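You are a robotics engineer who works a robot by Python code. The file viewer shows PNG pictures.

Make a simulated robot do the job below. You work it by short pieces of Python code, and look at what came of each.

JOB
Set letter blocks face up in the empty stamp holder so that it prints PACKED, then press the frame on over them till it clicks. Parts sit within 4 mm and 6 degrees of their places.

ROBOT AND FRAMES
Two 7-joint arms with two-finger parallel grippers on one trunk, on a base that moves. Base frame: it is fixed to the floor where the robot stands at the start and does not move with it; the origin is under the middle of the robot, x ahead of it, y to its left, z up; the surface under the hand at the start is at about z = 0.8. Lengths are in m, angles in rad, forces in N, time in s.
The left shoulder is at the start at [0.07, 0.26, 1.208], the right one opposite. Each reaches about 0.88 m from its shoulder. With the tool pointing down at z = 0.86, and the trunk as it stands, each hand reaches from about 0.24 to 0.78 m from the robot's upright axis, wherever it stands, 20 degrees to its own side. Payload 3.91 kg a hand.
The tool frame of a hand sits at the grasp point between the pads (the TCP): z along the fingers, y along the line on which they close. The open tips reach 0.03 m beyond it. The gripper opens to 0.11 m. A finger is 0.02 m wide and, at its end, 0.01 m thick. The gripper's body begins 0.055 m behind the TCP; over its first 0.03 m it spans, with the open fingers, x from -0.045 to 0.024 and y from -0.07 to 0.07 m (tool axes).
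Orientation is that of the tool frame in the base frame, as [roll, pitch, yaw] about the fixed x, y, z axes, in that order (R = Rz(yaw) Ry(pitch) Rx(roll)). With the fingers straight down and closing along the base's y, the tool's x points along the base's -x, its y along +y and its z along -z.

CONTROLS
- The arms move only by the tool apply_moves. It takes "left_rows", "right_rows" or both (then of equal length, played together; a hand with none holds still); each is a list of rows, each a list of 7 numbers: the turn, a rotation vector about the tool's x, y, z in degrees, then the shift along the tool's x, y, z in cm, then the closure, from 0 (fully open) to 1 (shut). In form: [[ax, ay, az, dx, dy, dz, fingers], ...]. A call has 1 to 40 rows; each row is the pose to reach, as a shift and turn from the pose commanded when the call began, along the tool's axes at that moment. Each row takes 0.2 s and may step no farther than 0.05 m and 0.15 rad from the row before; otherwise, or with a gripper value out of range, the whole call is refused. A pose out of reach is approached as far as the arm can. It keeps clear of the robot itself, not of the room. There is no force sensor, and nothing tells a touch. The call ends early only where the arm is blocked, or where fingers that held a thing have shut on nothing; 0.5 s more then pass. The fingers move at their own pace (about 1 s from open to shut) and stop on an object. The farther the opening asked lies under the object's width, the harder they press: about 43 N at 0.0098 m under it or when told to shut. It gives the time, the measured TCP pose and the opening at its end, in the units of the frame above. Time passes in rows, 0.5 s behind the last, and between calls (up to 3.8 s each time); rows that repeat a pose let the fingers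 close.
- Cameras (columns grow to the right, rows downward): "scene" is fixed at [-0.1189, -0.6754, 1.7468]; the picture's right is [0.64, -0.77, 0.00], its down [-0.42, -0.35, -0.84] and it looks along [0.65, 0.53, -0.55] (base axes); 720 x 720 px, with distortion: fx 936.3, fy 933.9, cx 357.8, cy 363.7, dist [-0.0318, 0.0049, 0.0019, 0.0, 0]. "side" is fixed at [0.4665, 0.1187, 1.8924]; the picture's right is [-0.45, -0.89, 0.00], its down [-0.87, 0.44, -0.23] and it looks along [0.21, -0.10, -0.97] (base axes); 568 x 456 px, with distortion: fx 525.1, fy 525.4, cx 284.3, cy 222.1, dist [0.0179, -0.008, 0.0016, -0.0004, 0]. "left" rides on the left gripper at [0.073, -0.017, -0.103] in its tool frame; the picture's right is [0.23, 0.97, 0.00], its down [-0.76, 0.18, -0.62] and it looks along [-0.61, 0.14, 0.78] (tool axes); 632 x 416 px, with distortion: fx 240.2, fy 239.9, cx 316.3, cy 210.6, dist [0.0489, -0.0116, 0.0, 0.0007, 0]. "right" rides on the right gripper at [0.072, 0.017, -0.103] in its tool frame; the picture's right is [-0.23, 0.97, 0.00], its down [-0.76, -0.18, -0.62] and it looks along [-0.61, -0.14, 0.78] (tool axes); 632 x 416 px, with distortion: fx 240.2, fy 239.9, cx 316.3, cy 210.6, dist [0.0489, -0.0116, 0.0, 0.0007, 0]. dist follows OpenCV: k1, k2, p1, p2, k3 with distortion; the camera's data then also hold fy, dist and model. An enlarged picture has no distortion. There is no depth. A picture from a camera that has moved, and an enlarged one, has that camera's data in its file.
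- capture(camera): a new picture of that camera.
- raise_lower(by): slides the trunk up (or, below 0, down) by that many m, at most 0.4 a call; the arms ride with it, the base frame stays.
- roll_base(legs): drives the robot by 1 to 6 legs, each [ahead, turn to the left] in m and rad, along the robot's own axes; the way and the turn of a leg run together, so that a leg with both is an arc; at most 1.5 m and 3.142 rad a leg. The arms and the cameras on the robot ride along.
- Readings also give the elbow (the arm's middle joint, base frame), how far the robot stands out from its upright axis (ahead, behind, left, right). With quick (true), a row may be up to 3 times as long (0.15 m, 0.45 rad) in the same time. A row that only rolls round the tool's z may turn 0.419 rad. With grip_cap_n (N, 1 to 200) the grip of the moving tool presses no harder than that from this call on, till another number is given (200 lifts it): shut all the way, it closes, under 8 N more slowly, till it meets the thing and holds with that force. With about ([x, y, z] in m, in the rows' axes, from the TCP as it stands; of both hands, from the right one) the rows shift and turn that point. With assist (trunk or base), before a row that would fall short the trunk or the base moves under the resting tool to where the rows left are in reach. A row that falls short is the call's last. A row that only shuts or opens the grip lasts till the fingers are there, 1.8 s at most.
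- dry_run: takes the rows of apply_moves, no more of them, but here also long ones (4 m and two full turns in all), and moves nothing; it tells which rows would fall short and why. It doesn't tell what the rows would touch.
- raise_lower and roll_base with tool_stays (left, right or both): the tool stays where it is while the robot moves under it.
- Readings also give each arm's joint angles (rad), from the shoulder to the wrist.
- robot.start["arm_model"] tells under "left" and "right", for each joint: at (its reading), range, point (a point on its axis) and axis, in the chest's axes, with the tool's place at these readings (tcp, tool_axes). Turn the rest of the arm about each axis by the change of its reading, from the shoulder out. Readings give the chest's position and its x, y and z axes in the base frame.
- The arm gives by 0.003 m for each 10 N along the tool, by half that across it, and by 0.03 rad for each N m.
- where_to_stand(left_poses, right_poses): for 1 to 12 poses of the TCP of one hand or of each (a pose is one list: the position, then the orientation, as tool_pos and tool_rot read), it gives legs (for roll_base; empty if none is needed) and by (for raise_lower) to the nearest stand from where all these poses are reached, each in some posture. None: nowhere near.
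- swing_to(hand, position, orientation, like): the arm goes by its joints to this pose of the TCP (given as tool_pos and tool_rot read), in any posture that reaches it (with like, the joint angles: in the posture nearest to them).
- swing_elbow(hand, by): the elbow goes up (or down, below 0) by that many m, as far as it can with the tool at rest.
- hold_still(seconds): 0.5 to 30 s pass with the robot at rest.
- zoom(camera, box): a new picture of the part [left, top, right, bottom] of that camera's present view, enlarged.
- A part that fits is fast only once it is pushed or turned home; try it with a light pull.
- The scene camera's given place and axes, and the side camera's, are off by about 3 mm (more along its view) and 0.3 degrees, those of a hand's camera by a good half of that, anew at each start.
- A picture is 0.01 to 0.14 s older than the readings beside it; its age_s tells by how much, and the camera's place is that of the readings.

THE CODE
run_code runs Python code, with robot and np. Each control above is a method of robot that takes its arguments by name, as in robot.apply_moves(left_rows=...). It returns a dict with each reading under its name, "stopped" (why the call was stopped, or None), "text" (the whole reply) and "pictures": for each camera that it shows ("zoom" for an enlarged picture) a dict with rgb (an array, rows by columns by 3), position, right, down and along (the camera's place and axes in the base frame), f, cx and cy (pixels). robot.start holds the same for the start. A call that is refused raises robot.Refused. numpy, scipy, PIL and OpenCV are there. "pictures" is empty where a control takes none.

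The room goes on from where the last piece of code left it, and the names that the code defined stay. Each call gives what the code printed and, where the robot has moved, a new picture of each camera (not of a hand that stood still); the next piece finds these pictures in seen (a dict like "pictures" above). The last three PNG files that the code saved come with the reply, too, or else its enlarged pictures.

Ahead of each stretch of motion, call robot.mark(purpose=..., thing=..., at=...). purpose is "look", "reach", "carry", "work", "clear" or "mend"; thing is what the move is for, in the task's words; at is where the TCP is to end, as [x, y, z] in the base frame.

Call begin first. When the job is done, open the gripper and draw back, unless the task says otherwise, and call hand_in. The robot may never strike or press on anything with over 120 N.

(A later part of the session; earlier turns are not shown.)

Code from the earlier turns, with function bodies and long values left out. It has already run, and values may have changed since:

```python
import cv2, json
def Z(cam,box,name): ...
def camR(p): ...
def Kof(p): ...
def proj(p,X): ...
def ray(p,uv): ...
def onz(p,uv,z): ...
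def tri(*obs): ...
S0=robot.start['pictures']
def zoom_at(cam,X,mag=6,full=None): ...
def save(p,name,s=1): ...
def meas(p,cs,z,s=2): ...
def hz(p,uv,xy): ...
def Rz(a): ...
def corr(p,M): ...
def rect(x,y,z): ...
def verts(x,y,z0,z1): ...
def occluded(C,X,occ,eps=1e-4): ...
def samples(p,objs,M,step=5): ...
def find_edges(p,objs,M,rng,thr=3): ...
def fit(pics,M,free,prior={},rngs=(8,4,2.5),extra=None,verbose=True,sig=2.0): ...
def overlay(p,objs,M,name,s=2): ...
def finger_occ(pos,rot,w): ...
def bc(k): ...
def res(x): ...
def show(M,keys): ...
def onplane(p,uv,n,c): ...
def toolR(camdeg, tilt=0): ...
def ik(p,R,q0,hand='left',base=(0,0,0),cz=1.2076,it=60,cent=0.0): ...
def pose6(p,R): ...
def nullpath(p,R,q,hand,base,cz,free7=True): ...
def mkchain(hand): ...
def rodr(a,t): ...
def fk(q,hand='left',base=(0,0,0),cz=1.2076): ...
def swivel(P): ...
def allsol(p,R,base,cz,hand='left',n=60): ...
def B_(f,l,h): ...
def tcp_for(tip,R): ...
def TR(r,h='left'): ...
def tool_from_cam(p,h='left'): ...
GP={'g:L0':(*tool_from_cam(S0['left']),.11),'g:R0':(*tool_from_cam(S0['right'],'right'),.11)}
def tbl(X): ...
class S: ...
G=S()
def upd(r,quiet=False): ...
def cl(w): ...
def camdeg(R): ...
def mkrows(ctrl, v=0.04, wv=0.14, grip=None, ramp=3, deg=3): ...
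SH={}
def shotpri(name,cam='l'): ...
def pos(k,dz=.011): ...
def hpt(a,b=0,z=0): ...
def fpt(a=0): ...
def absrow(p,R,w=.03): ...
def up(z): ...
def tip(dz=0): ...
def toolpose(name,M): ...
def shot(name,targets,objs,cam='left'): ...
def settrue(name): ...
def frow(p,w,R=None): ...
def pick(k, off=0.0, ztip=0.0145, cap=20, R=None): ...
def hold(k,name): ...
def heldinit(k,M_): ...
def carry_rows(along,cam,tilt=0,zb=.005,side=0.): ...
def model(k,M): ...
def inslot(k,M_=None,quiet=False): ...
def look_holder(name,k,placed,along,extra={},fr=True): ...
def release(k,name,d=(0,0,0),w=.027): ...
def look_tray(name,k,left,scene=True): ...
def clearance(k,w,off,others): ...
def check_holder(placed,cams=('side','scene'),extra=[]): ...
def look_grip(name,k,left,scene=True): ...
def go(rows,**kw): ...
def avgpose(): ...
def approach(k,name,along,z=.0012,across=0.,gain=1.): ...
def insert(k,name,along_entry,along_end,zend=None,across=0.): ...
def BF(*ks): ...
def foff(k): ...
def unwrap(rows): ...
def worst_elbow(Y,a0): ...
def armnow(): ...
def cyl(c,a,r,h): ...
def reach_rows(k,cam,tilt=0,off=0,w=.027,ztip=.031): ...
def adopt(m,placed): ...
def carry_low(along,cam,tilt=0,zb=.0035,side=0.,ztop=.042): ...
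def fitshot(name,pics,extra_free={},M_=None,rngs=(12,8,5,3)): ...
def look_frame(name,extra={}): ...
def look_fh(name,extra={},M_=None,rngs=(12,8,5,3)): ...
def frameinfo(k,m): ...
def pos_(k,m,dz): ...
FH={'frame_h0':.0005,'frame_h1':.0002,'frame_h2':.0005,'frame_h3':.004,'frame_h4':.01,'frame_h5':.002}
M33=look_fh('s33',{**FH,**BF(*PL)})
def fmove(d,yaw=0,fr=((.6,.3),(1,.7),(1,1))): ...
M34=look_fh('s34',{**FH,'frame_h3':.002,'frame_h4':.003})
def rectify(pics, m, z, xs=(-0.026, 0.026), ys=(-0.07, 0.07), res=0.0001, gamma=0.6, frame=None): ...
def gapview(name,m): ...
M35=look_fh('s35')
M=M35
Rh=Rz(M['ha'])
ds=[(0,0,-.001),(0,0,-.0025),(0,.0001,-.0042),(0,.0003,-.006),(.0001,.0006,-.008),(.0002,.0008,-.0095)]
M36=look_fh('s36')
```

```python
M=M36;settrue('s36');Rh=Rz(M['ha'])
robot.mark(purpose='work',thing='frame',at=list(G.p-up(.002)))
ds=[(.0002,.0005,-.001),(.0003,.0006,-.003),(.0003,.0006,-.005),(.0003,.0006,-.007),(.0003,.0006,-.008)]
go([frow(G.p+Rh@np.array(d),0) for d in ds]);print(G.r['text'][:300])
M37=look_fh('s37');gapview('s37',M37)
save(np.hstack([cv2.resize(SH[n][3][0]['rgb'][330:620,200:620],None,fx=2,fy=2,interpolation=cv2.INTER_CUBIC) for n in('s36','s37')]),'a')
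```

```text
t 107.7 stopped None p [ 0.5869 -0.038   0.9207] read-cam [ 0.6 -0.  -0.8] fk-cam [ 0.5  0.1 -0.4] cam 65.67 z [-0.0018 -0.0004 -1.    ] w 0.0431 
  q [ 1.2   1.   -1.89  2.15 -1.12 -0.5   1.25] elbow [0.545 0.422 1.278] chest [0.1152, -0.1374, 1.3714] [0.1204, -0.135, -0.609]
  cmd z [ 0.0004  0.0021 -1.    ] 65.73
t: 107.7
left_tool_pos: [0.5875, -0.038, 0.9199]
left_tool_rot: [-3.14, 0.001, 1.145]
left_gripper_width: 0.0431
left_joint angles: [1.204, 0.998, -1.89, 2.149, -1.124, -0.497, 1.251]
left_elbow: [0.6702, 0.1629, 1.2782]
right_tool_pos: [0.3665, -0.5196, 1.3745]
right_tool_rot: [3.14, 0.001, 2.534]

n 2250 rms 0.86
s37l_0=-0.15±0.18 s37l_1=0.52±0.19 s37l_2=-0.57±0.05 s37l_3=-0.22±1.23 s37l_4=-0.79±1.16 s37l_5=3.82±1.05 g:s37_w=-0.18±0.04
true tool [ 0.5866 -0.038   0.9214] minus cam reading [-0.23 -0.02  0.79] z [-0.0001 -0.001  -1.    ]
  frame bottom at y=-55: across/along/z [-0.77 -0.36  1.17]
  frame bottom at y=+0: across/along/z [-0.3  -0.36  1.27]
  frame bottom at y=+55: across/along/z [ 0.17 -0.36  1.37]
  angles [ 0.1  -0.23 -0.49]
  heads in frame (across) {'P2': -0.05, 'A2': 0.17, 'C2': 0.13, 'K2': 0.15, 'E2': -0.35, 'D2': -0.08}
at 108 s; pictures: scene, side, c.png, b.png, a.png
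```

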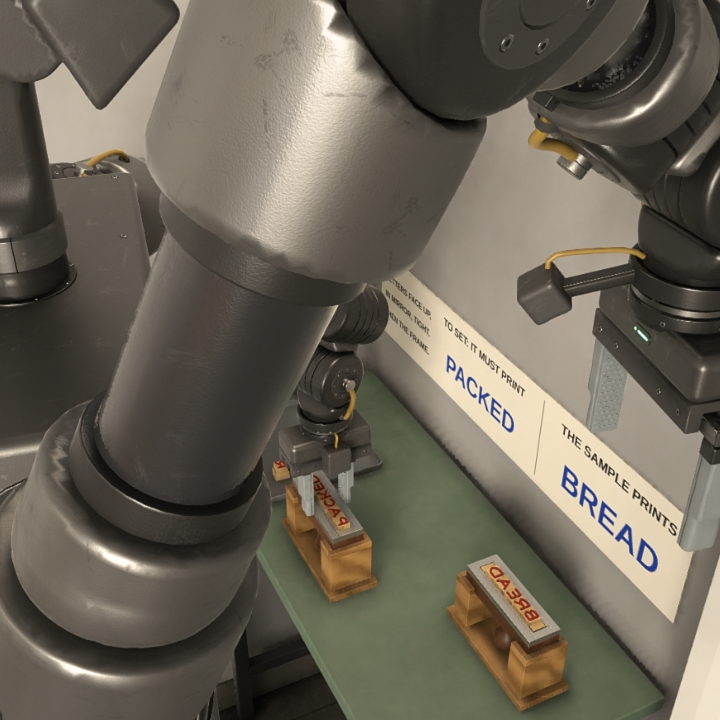

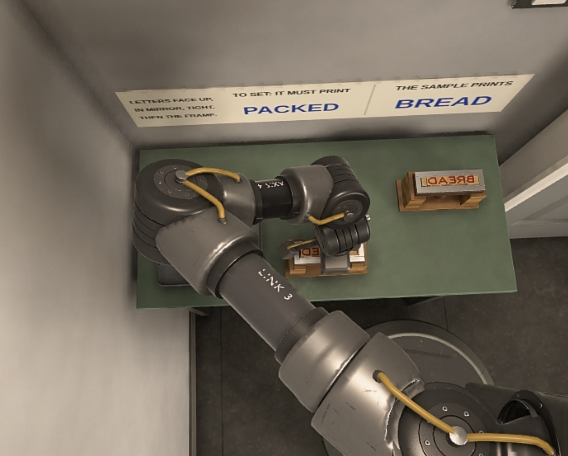

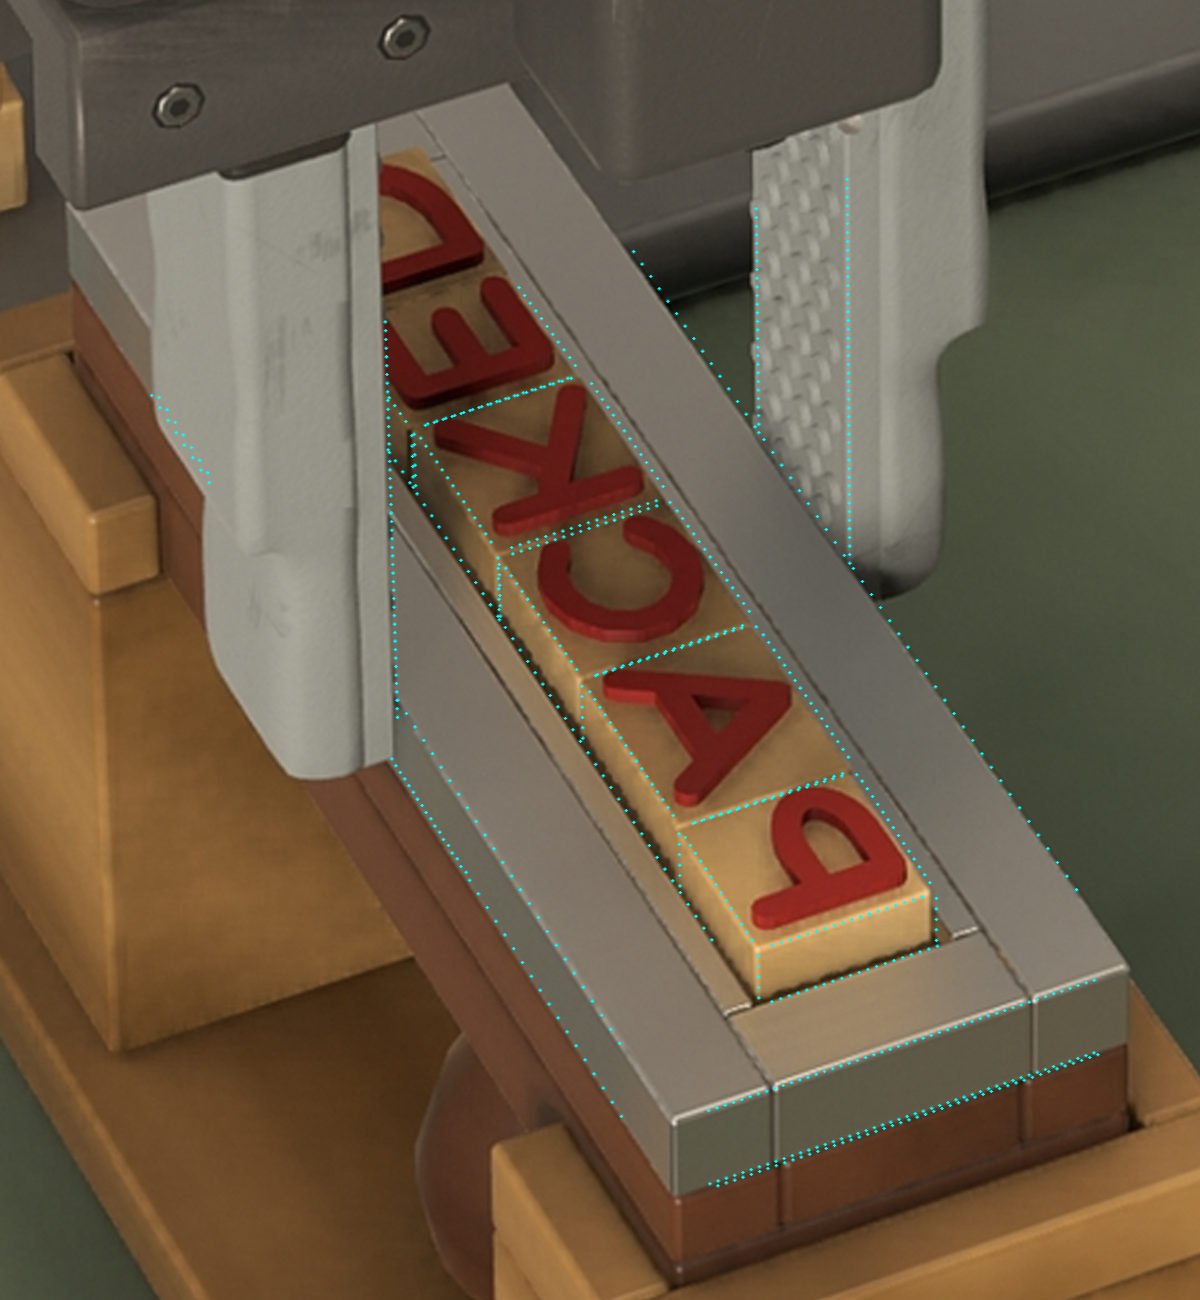

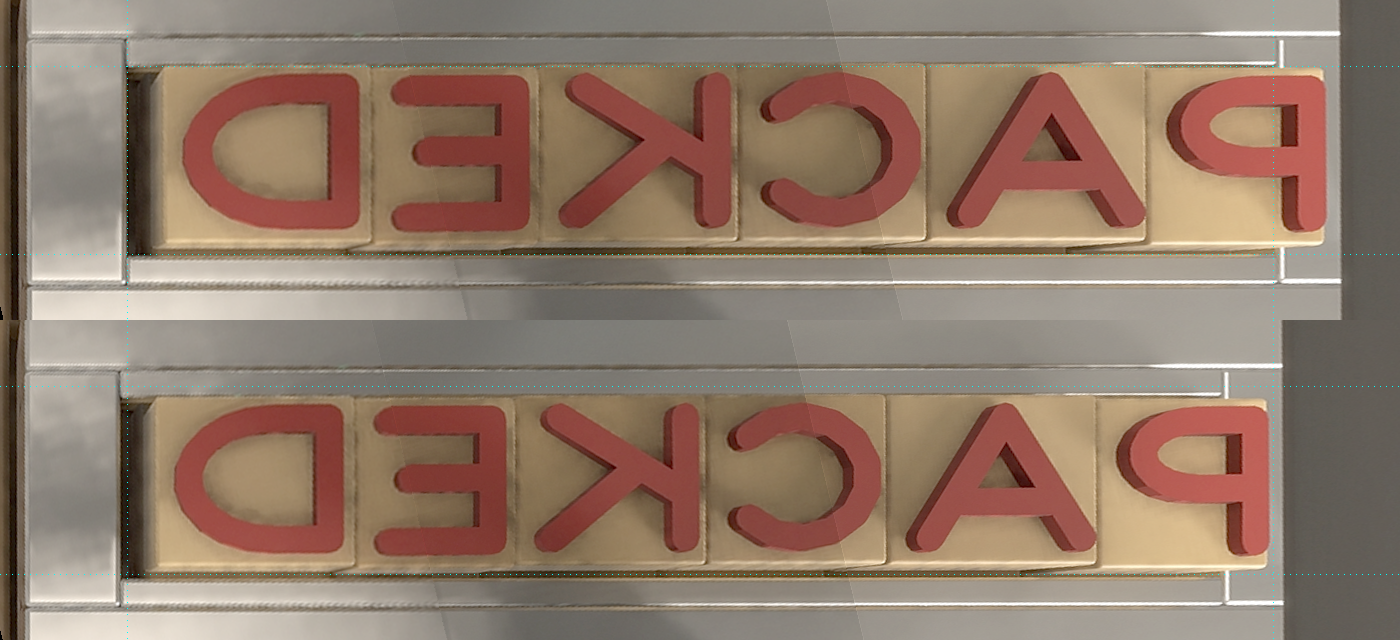

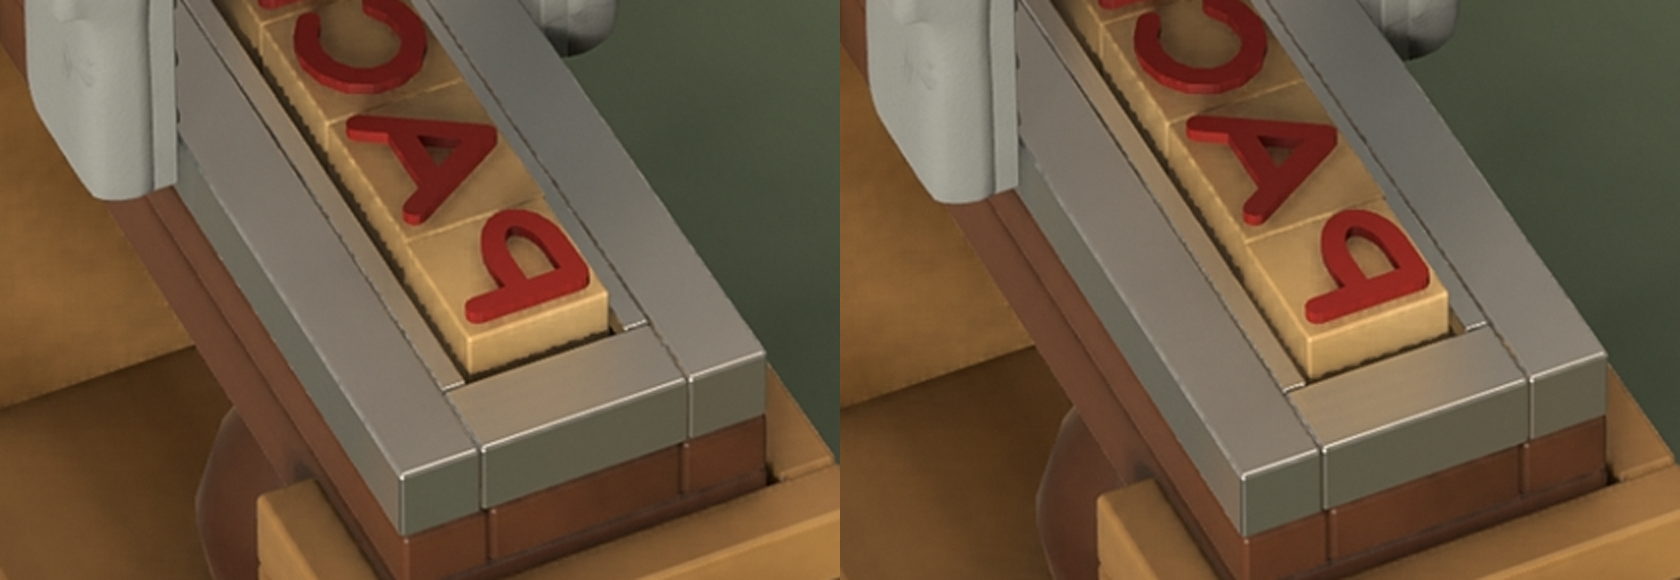

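```python
M=M37;settrue('s37')
go([frow(G.p-up(d),0) for d in(.002,.004)])
M38=look_fh('s38');gapview('s38',M38)
ims=[]
for n,m_ in(('s36',M36),('s37',M37),('s38',M38)):
    ims.append(rectify([p for p,o in SH[n] if p['cam']=='left'],m_,0,xs=(-.016,.016),ys=(-.068,.074),frame='frame@'+n))
save(np.vstack(ims),'b')
save(np.hstack([cv2.resize(SH[n][3][0]['rgb'][330:680,200:620],None,fx=2,fy=2,interpolation=cv2.INTER_CUBIC) for n in('s37','s38')]),'a')
```

```text
t 108.4 stopped None p [ 0.5878 -0.0385  0.9211] read-cam [-0.5  0.5 -1.3] fk-cam [0.1 0.2 0.4] cam 65.69 z [ 0.0045 -0.0007 -1.    ] w 0.0431 
  q [ 1.2   1.   -1.89  2.15 -1.12 -0.5   1.25] elbow [0.545 0.422 1.278] chest [0.1153, -0.1371, 1.3728] [0.1204, -0.135, -0.609]
  cmd z [ 0.0012  0.0014 -1.    ] 65.73
n 2222 rms 0.85
s38l_0=-1.37±0.18 s38l_1=-0.00±0.18 s38l_2=-0.53±0.05 s38l_3=-0.03±1.22 s38l_4=-0.66±1.16 s38l_5=3.91±1.04 g:s38_w=-0.25±0.04
true tool [ 0.5865 -0.0379  0.9215] minus cam reading [-1.34  0.6   0.41] z [ 0.0063 -0.0011 -1.    ]
  frame bottom at y=-55: across/along/z [-0.74 -0.25  1.08]
  frame bottom at y=+0: across/along/z [-0.28 -0.25  1.32]
  frame bottom at y=+55: across/along/z [ 0.17 -0.25  1.56]
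  angles [ 0.25 -0.57 -0.48]
  heads in frame (across) {'P2': 0.01, 'A2': 0.23, 'C2': 0.2, 'K2': 0.22, 'E2': -0.28, 'D2': -0.01}
at 108 s; pictures: scene, side, c.png, b.png, a.png
```

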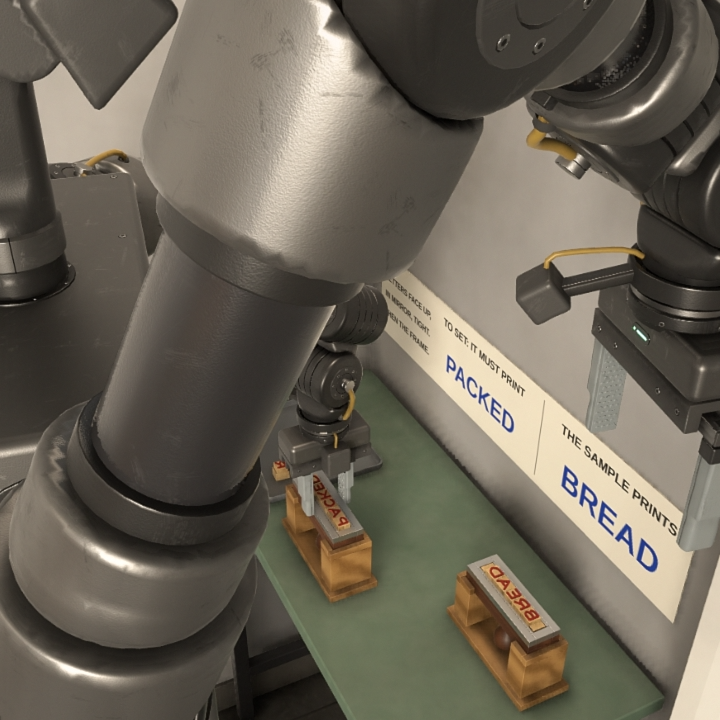

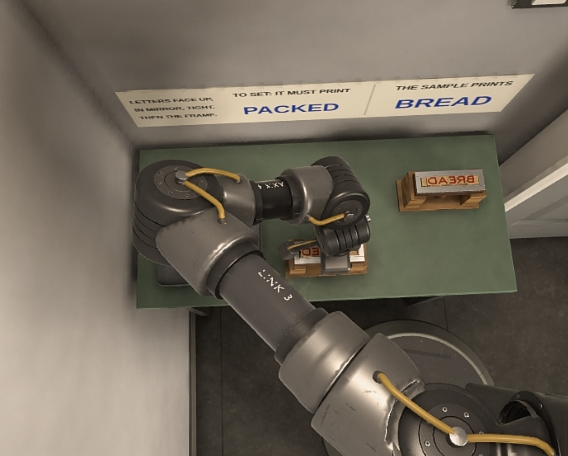

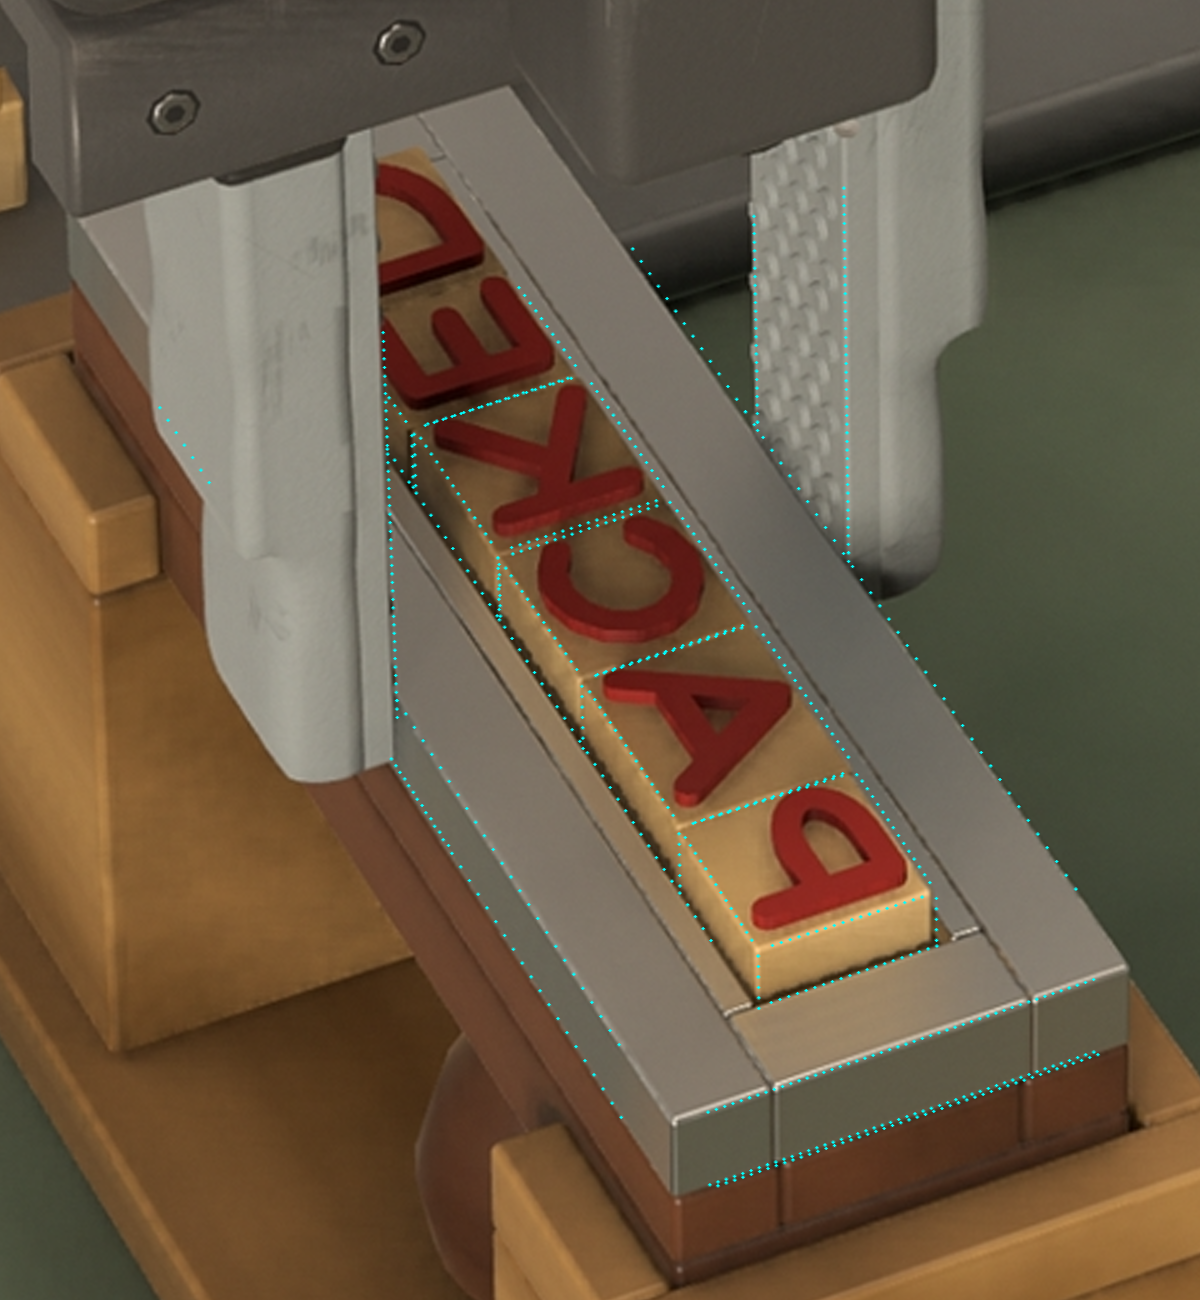

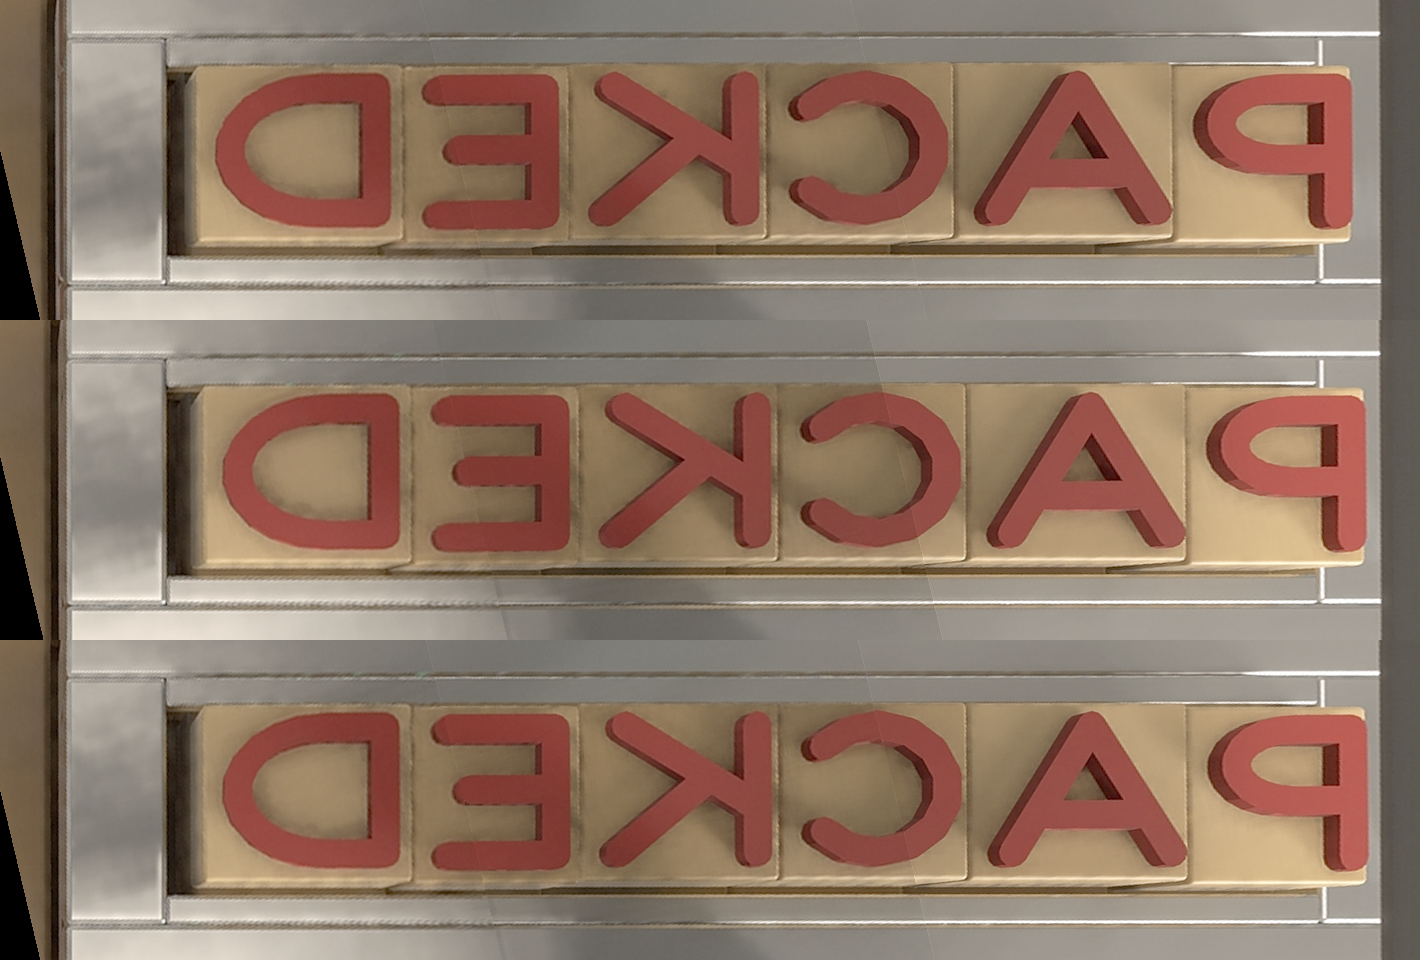

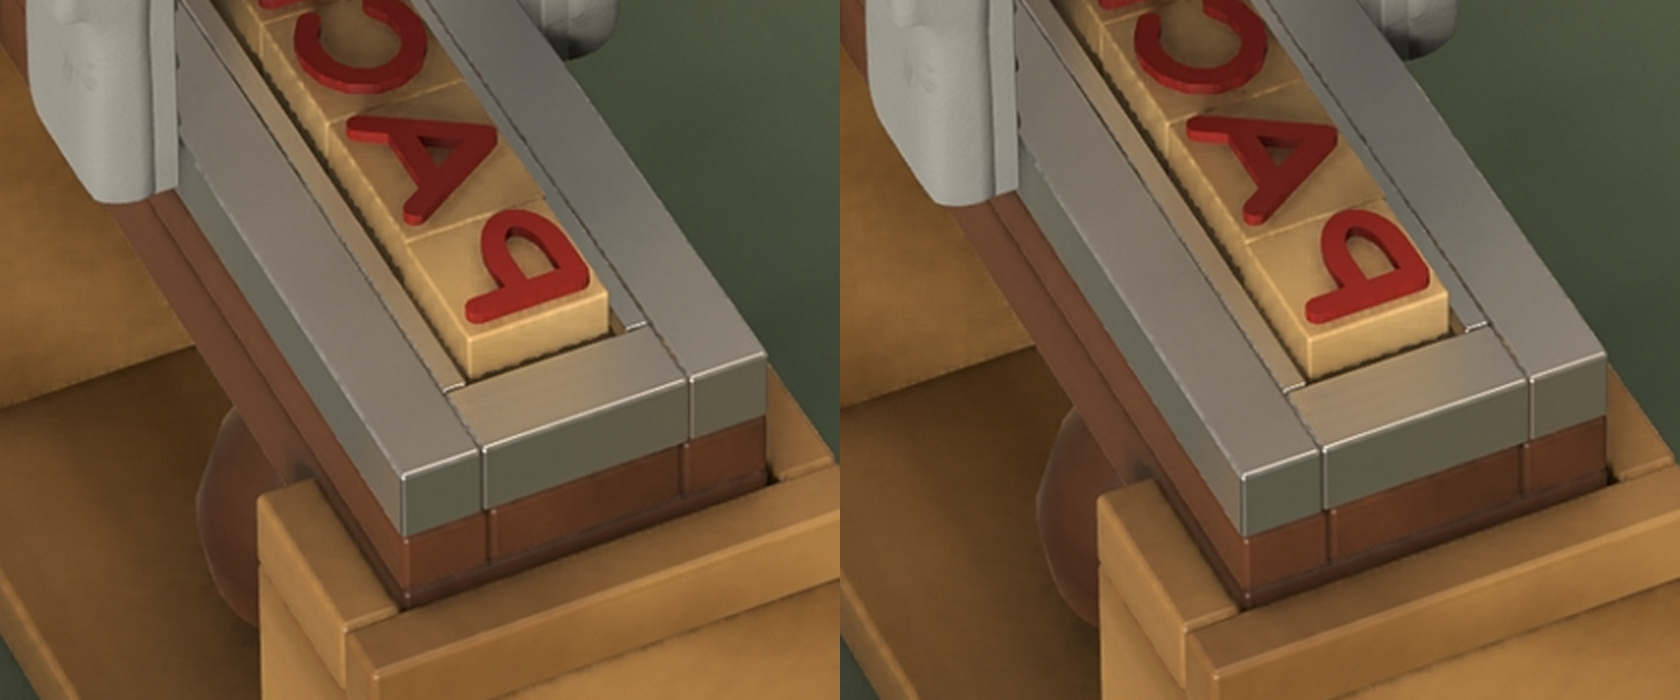

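```python
M=M38;settrue('s38');G.R=G.Rcmd
robot.mark(purpose='work',thing='frame',at=list(G.p+up(.003)))
go([frow(G.p+up(d),0) for d in(.004,.009,.0125,.0145,.0155)])
M39=look_fh('s39',{'hz':.003})
ims=[]
for n,m_ in(('s38',M38),('s39',M39)):
    ims.append(rectify([p for p,o in SH[n] if p['cam']=='left'],m_,0,xs=(-.016,.016),ys=(-.068,.074),frame='frame@'+n))
save(np.vstack(ims),'b')
save(np.hstack([cv2.resize(SH[n][3][0]['rgb'][330:680,200:620],None,fx=2,fy=2,interpolation=cv2.INTER_CUBIC) for n in('s38','s39')]),'a');save(SH['s39'][3][0],'c',1.5)
```

```text
t 109.7 stopped None p [ 0.588  -0.0381  0.9233] read-cam [-0.5  1.  -0. ] fk-cam [-1.3  1.4  0.2] cam 65.73 z [ 0.0015 -0.0004 -1.    ] w 0.0429 
  q [ 1.21  1.   -1.88  2.17 -1.14 -0.5   1.28] elbow [0.545 0.421 1.282] chest [0.1174, -0.1359, 1.3713] [0.1204, -0.135, -0.609]
  cmd z [ 0.0011  0.001  -1.    ] 65.74
n 1936 rms 0.84
s39l_0=-0.98±0.17 s39l_1=-0.62±0.21 s39l_2=-0.56±0.08 s39l_3=2.04±1.36 s39l_4=1.55±1.14 s39l_5=2.03±1.03 g:s39_w=-0.02±0.04 hz=892.04±0.11
true tool [ 0.5874 -0.0369  0.9232] minus cam reading [-0.56  1.18 -0.1 ] z [ 0.0043  0.0011 -1.    ]
  frame bottom at y=-55: across/along/z [-0.18  1.07 -1.01]
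  frame bottom at y=+0: across/along/z [ 0.08  1.07 -0.71]
  frame bottom at y=+55: across/along/z [ 0.34  1.07 -0.4 ]
  angles [ 0.32 -0.41 -0.27]
  heads in frame (across) {'P2': -0.57, 'A2': -0.28, 'C2': -0.24, 'K2': -0.15, 'E2': -0.59, 'D2': -0.25}
at 110 s; pictures: scene, right, left, side, b.png, a.png, c.png
```

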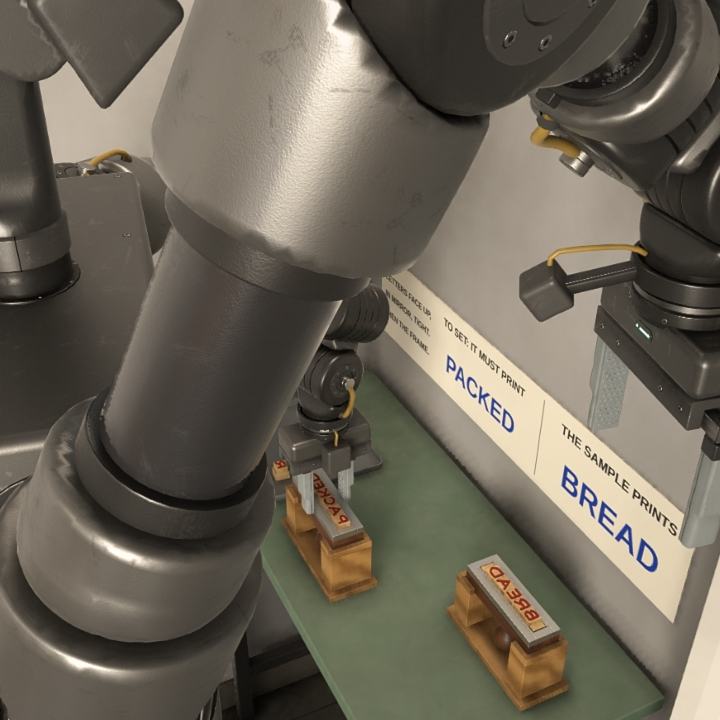

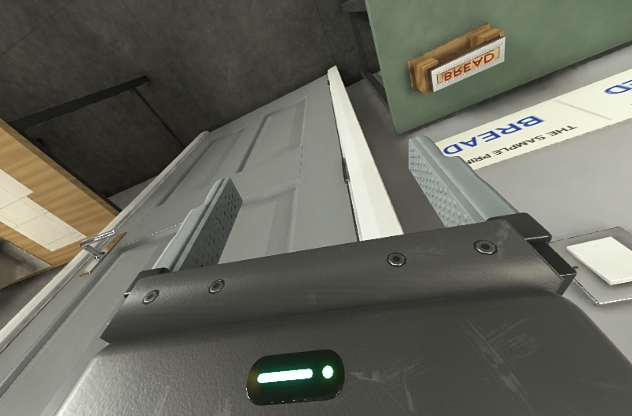

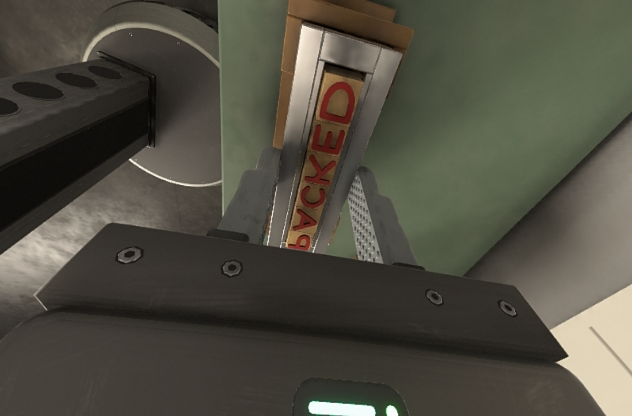

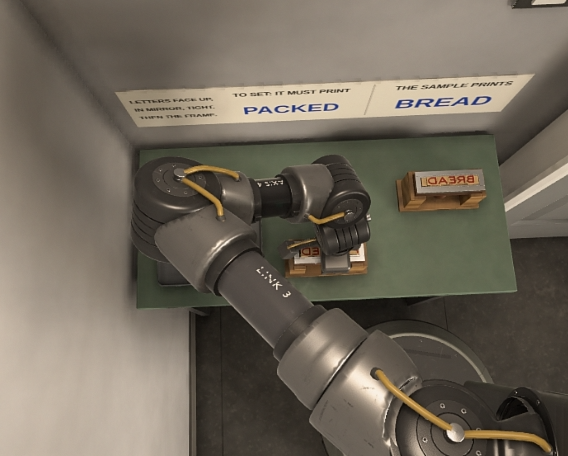

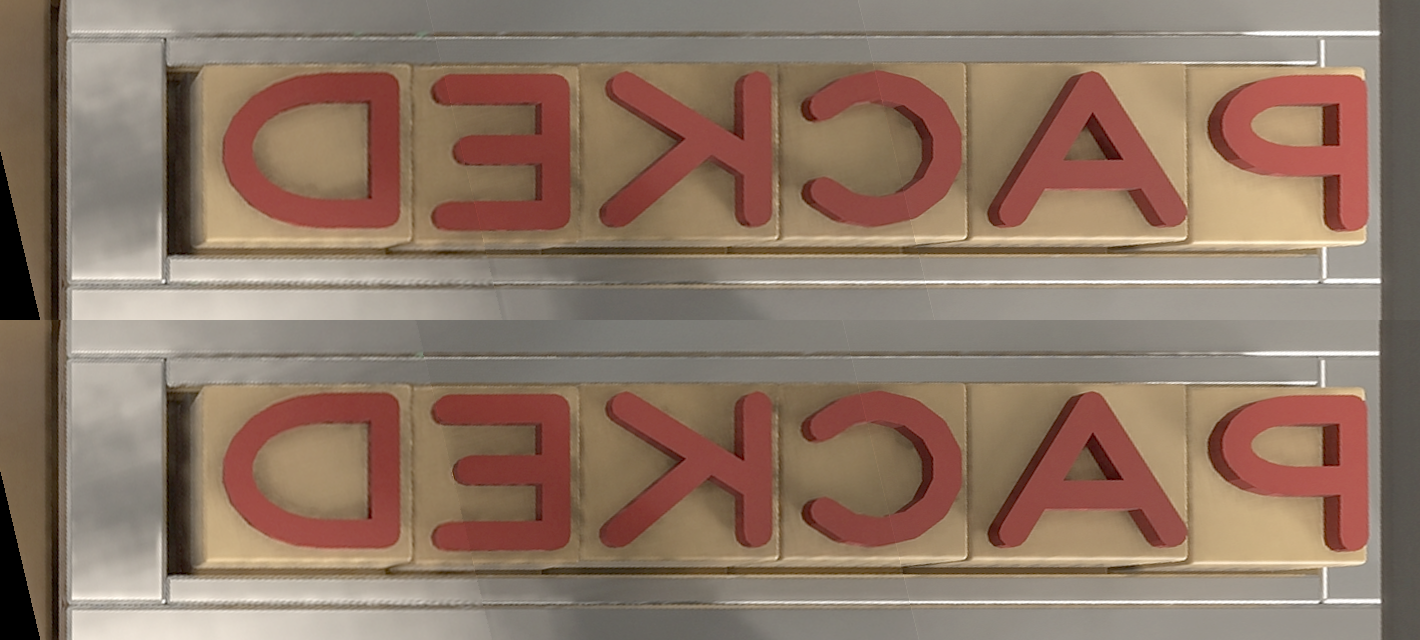

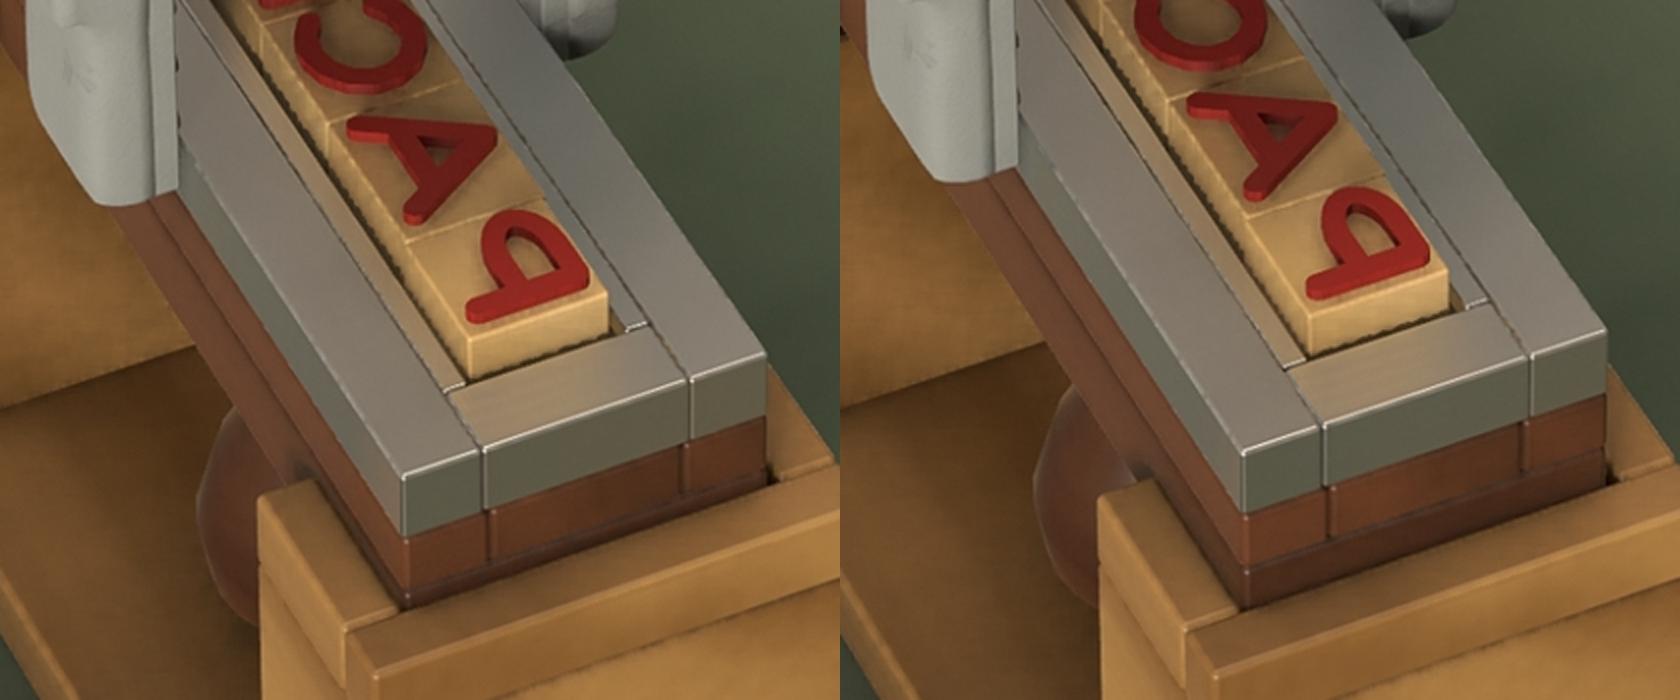

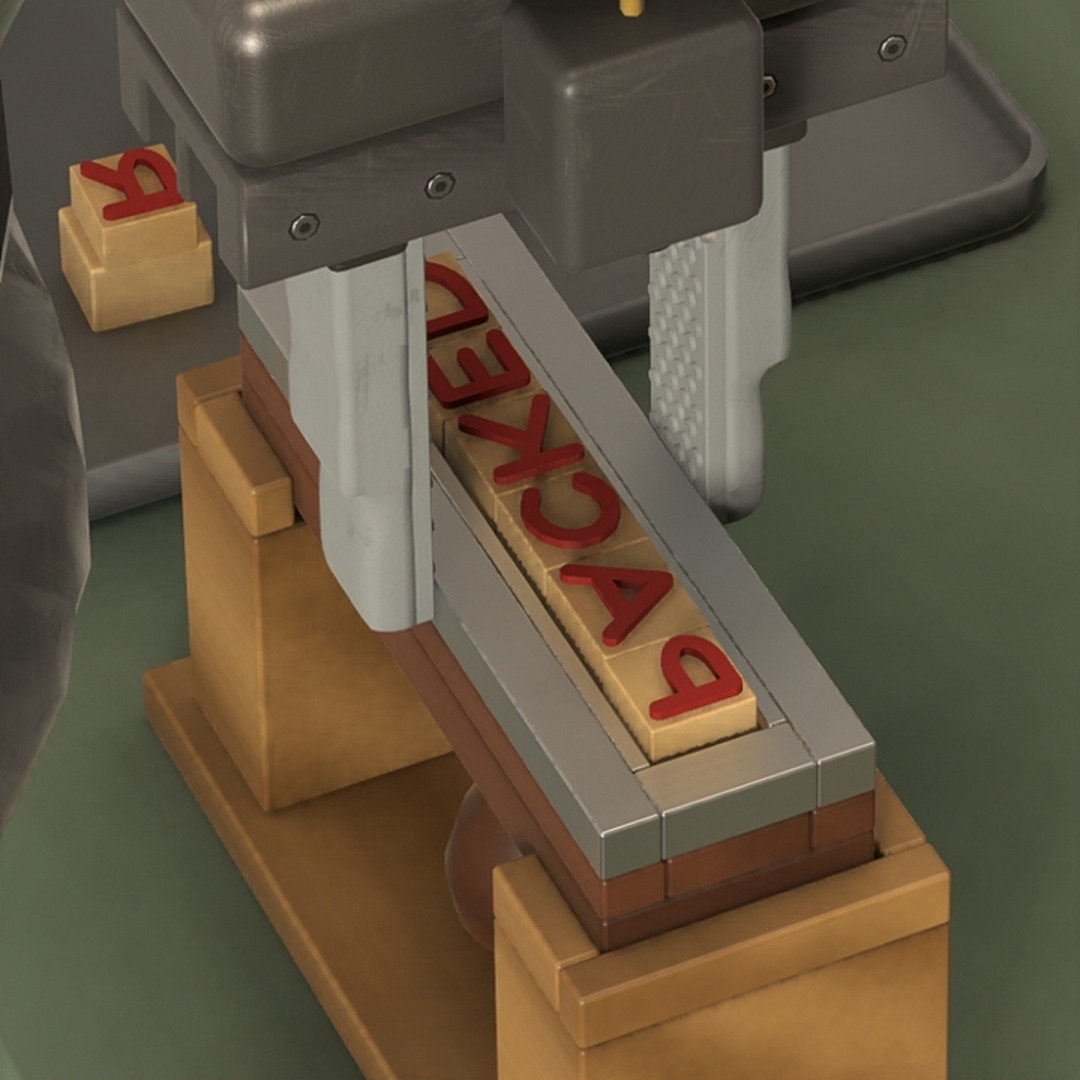

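```python
ims=[]
for n,m_ in(('s35',M35),('s39',M39)):
    p=SH[n][3][0];o,R,E,B=model('g:'+n,m_);w=GP['g:'+n][2]/2+M['gy'];c=o+R@[-M['gx'],-w,M['gz']];q=corr(p,m_)
    u=proj(q,c)[0];x0,y0=int(u[0])-45,int(u[1])-55
    im=cv2.resize(p['rgb'][y0:y0+100,x0:x0+85],None,fx=8,fy=8,interpolation=cv2.INTER_CUBIC)
    of,Rf,_,_=model('frame@'+n,m_)
    pts=[(c,(255,0,0))]+[(of+Rf@[-M['fW']/2,y,z],(0,255,255)) for y in np.arange(-.03,-.008,.002) for z in(0,-M['fh'])]
    for X,col in pts:
        v=(proj(q,X)[0]-[x0,y0]+.5)*8;cv2.circle(im,(int(v[0]),int(v[1])),2,col,-1)
    ims.append(im);print(n,'tip in frame coords mm',(c-of)@Rf*1e3,'px per mm z',(proj(q,c-up(.001))[0]-u)*8)
save(np.hstack(ims),'a')
pp=zoom_at('left',G.p+G.R@[0,-.022,.028],6,G.full);save((255*(pp['rgb']/255.)**.7).astype(np.uint8),'b',2)
```

```text
s35 tip in frame coords mm [-22.2823  -9.1374  -6.2714] px per mm z [ 0.8015 26.9801]
s39 tip in frame coords mm [-22.1823  -9.1374  -6.2718] px per mm z [ 0.7994 26.7825]
at 110 s; pictures: a.png, b.png
```

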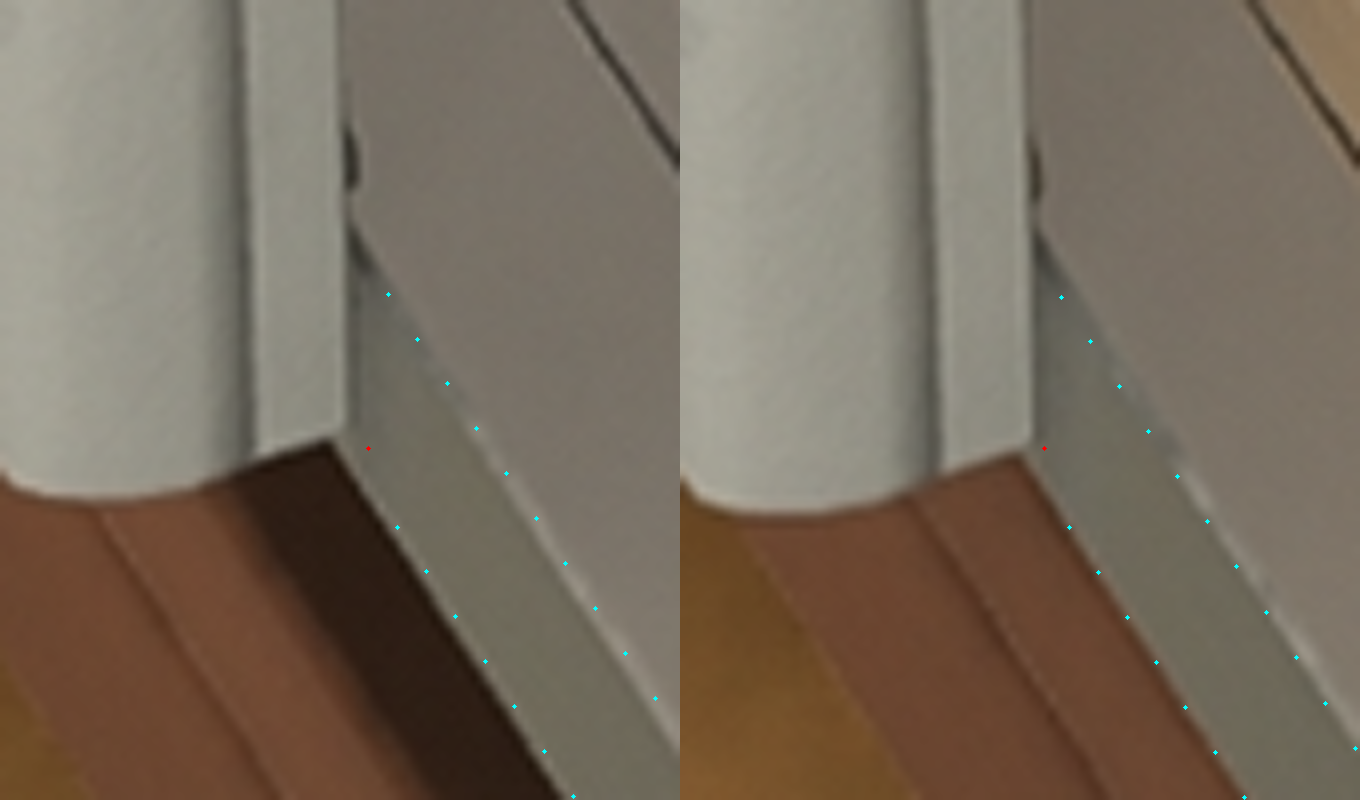

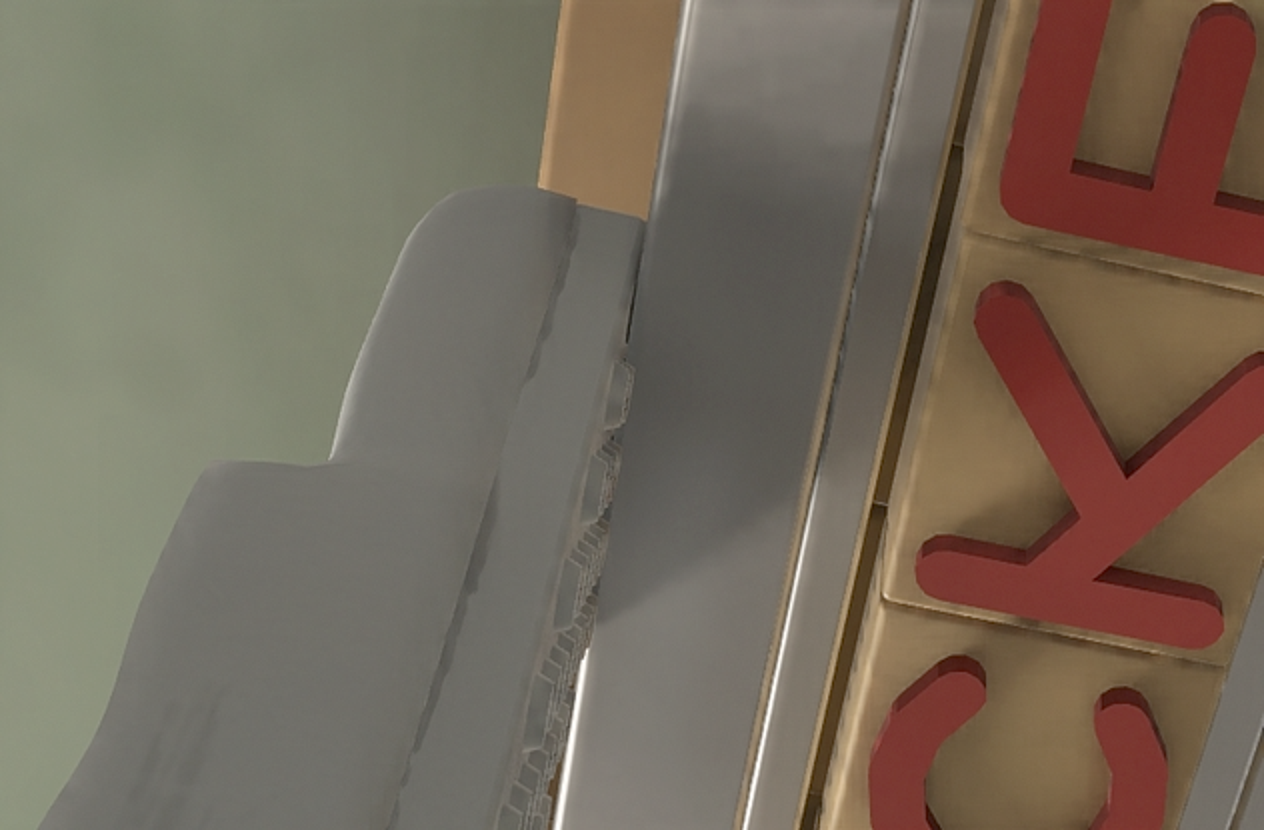

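```python
avgpose();p0=G.p.copy()
robot.mark(purpose='carry',thing='stamp holder with its frame',at=list(p0-up(.003)))
go([frow(p0-up(.002),0),frow(p0-up(.0036),0)])
z=zoom_at('scene',hpt(0,0,.012),6,S0['scene']);a=z['rgb'].astype(float).mean(2);b=SH['s38'][3][0]['rgb'].astype(float).mean(2)
sh=cv2.phaseCorrelate(b[480:600,400:580].copy(),a[480:600,400:580].copy());print('shift from seated picture, px (3.4 px per mm)',sh)
assert abs(sh[0][1])<2.5
avgpose();p0=G.p.copy()
robot.mark(purpose='clear',thing='frame',at=list(p0+up(.11)))
go([frow(p0,.06),frow(p0+up(.008),.06),frow(p0+up(.03),.075),frow(p0+up(.06),.095),frow(p0+up(.088),.11),frow(p0+up(.105),.11),frow(p0+up(.11),.11)])
save(zoom_at('scene',hpt(0,0,0),6,S0['scene']),'a',1.5)
save(zoom_at('left',hpt(0,0,.01),2.4,G.full),'b',2)
save(zoom_at('scene',pos('F'),6,S0['scene']),'c')
```

```text
t 110.4 stopped None p [ 0.5894 -0.0386  0.9208] read-cam [-1.3  1.4 -0.9] fk-cam [-1.7  1.9 -0.4] cam 65.72 z [-0.0014  0.0006 -1.    ] w 0.0429 
  q [ 1.2   1.   -1.88  2.16 -1.13 -0.5   1.26] elbow [0.543 0.423 1.277] chest [0.1173, -0.1359, 1.3713] [0.1204, -0.135, -0.609]
  cmd z [ 0.0007  0.0008 -1.    ] 65.75
shift from seated picture, px (3.4 px per mm) ((1.0832456346231396, -3.1111916829822377), 0.49669778450190893)
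Traceback (most recent call last):
  File "code66", line 7, in <module>
    assert abs(sh[0][1])<2.5
           ^^^^^^^^^^^^^^^^^
AssertionError
at 110 s; pictures: scene, left, side, 390_zoom.png
```

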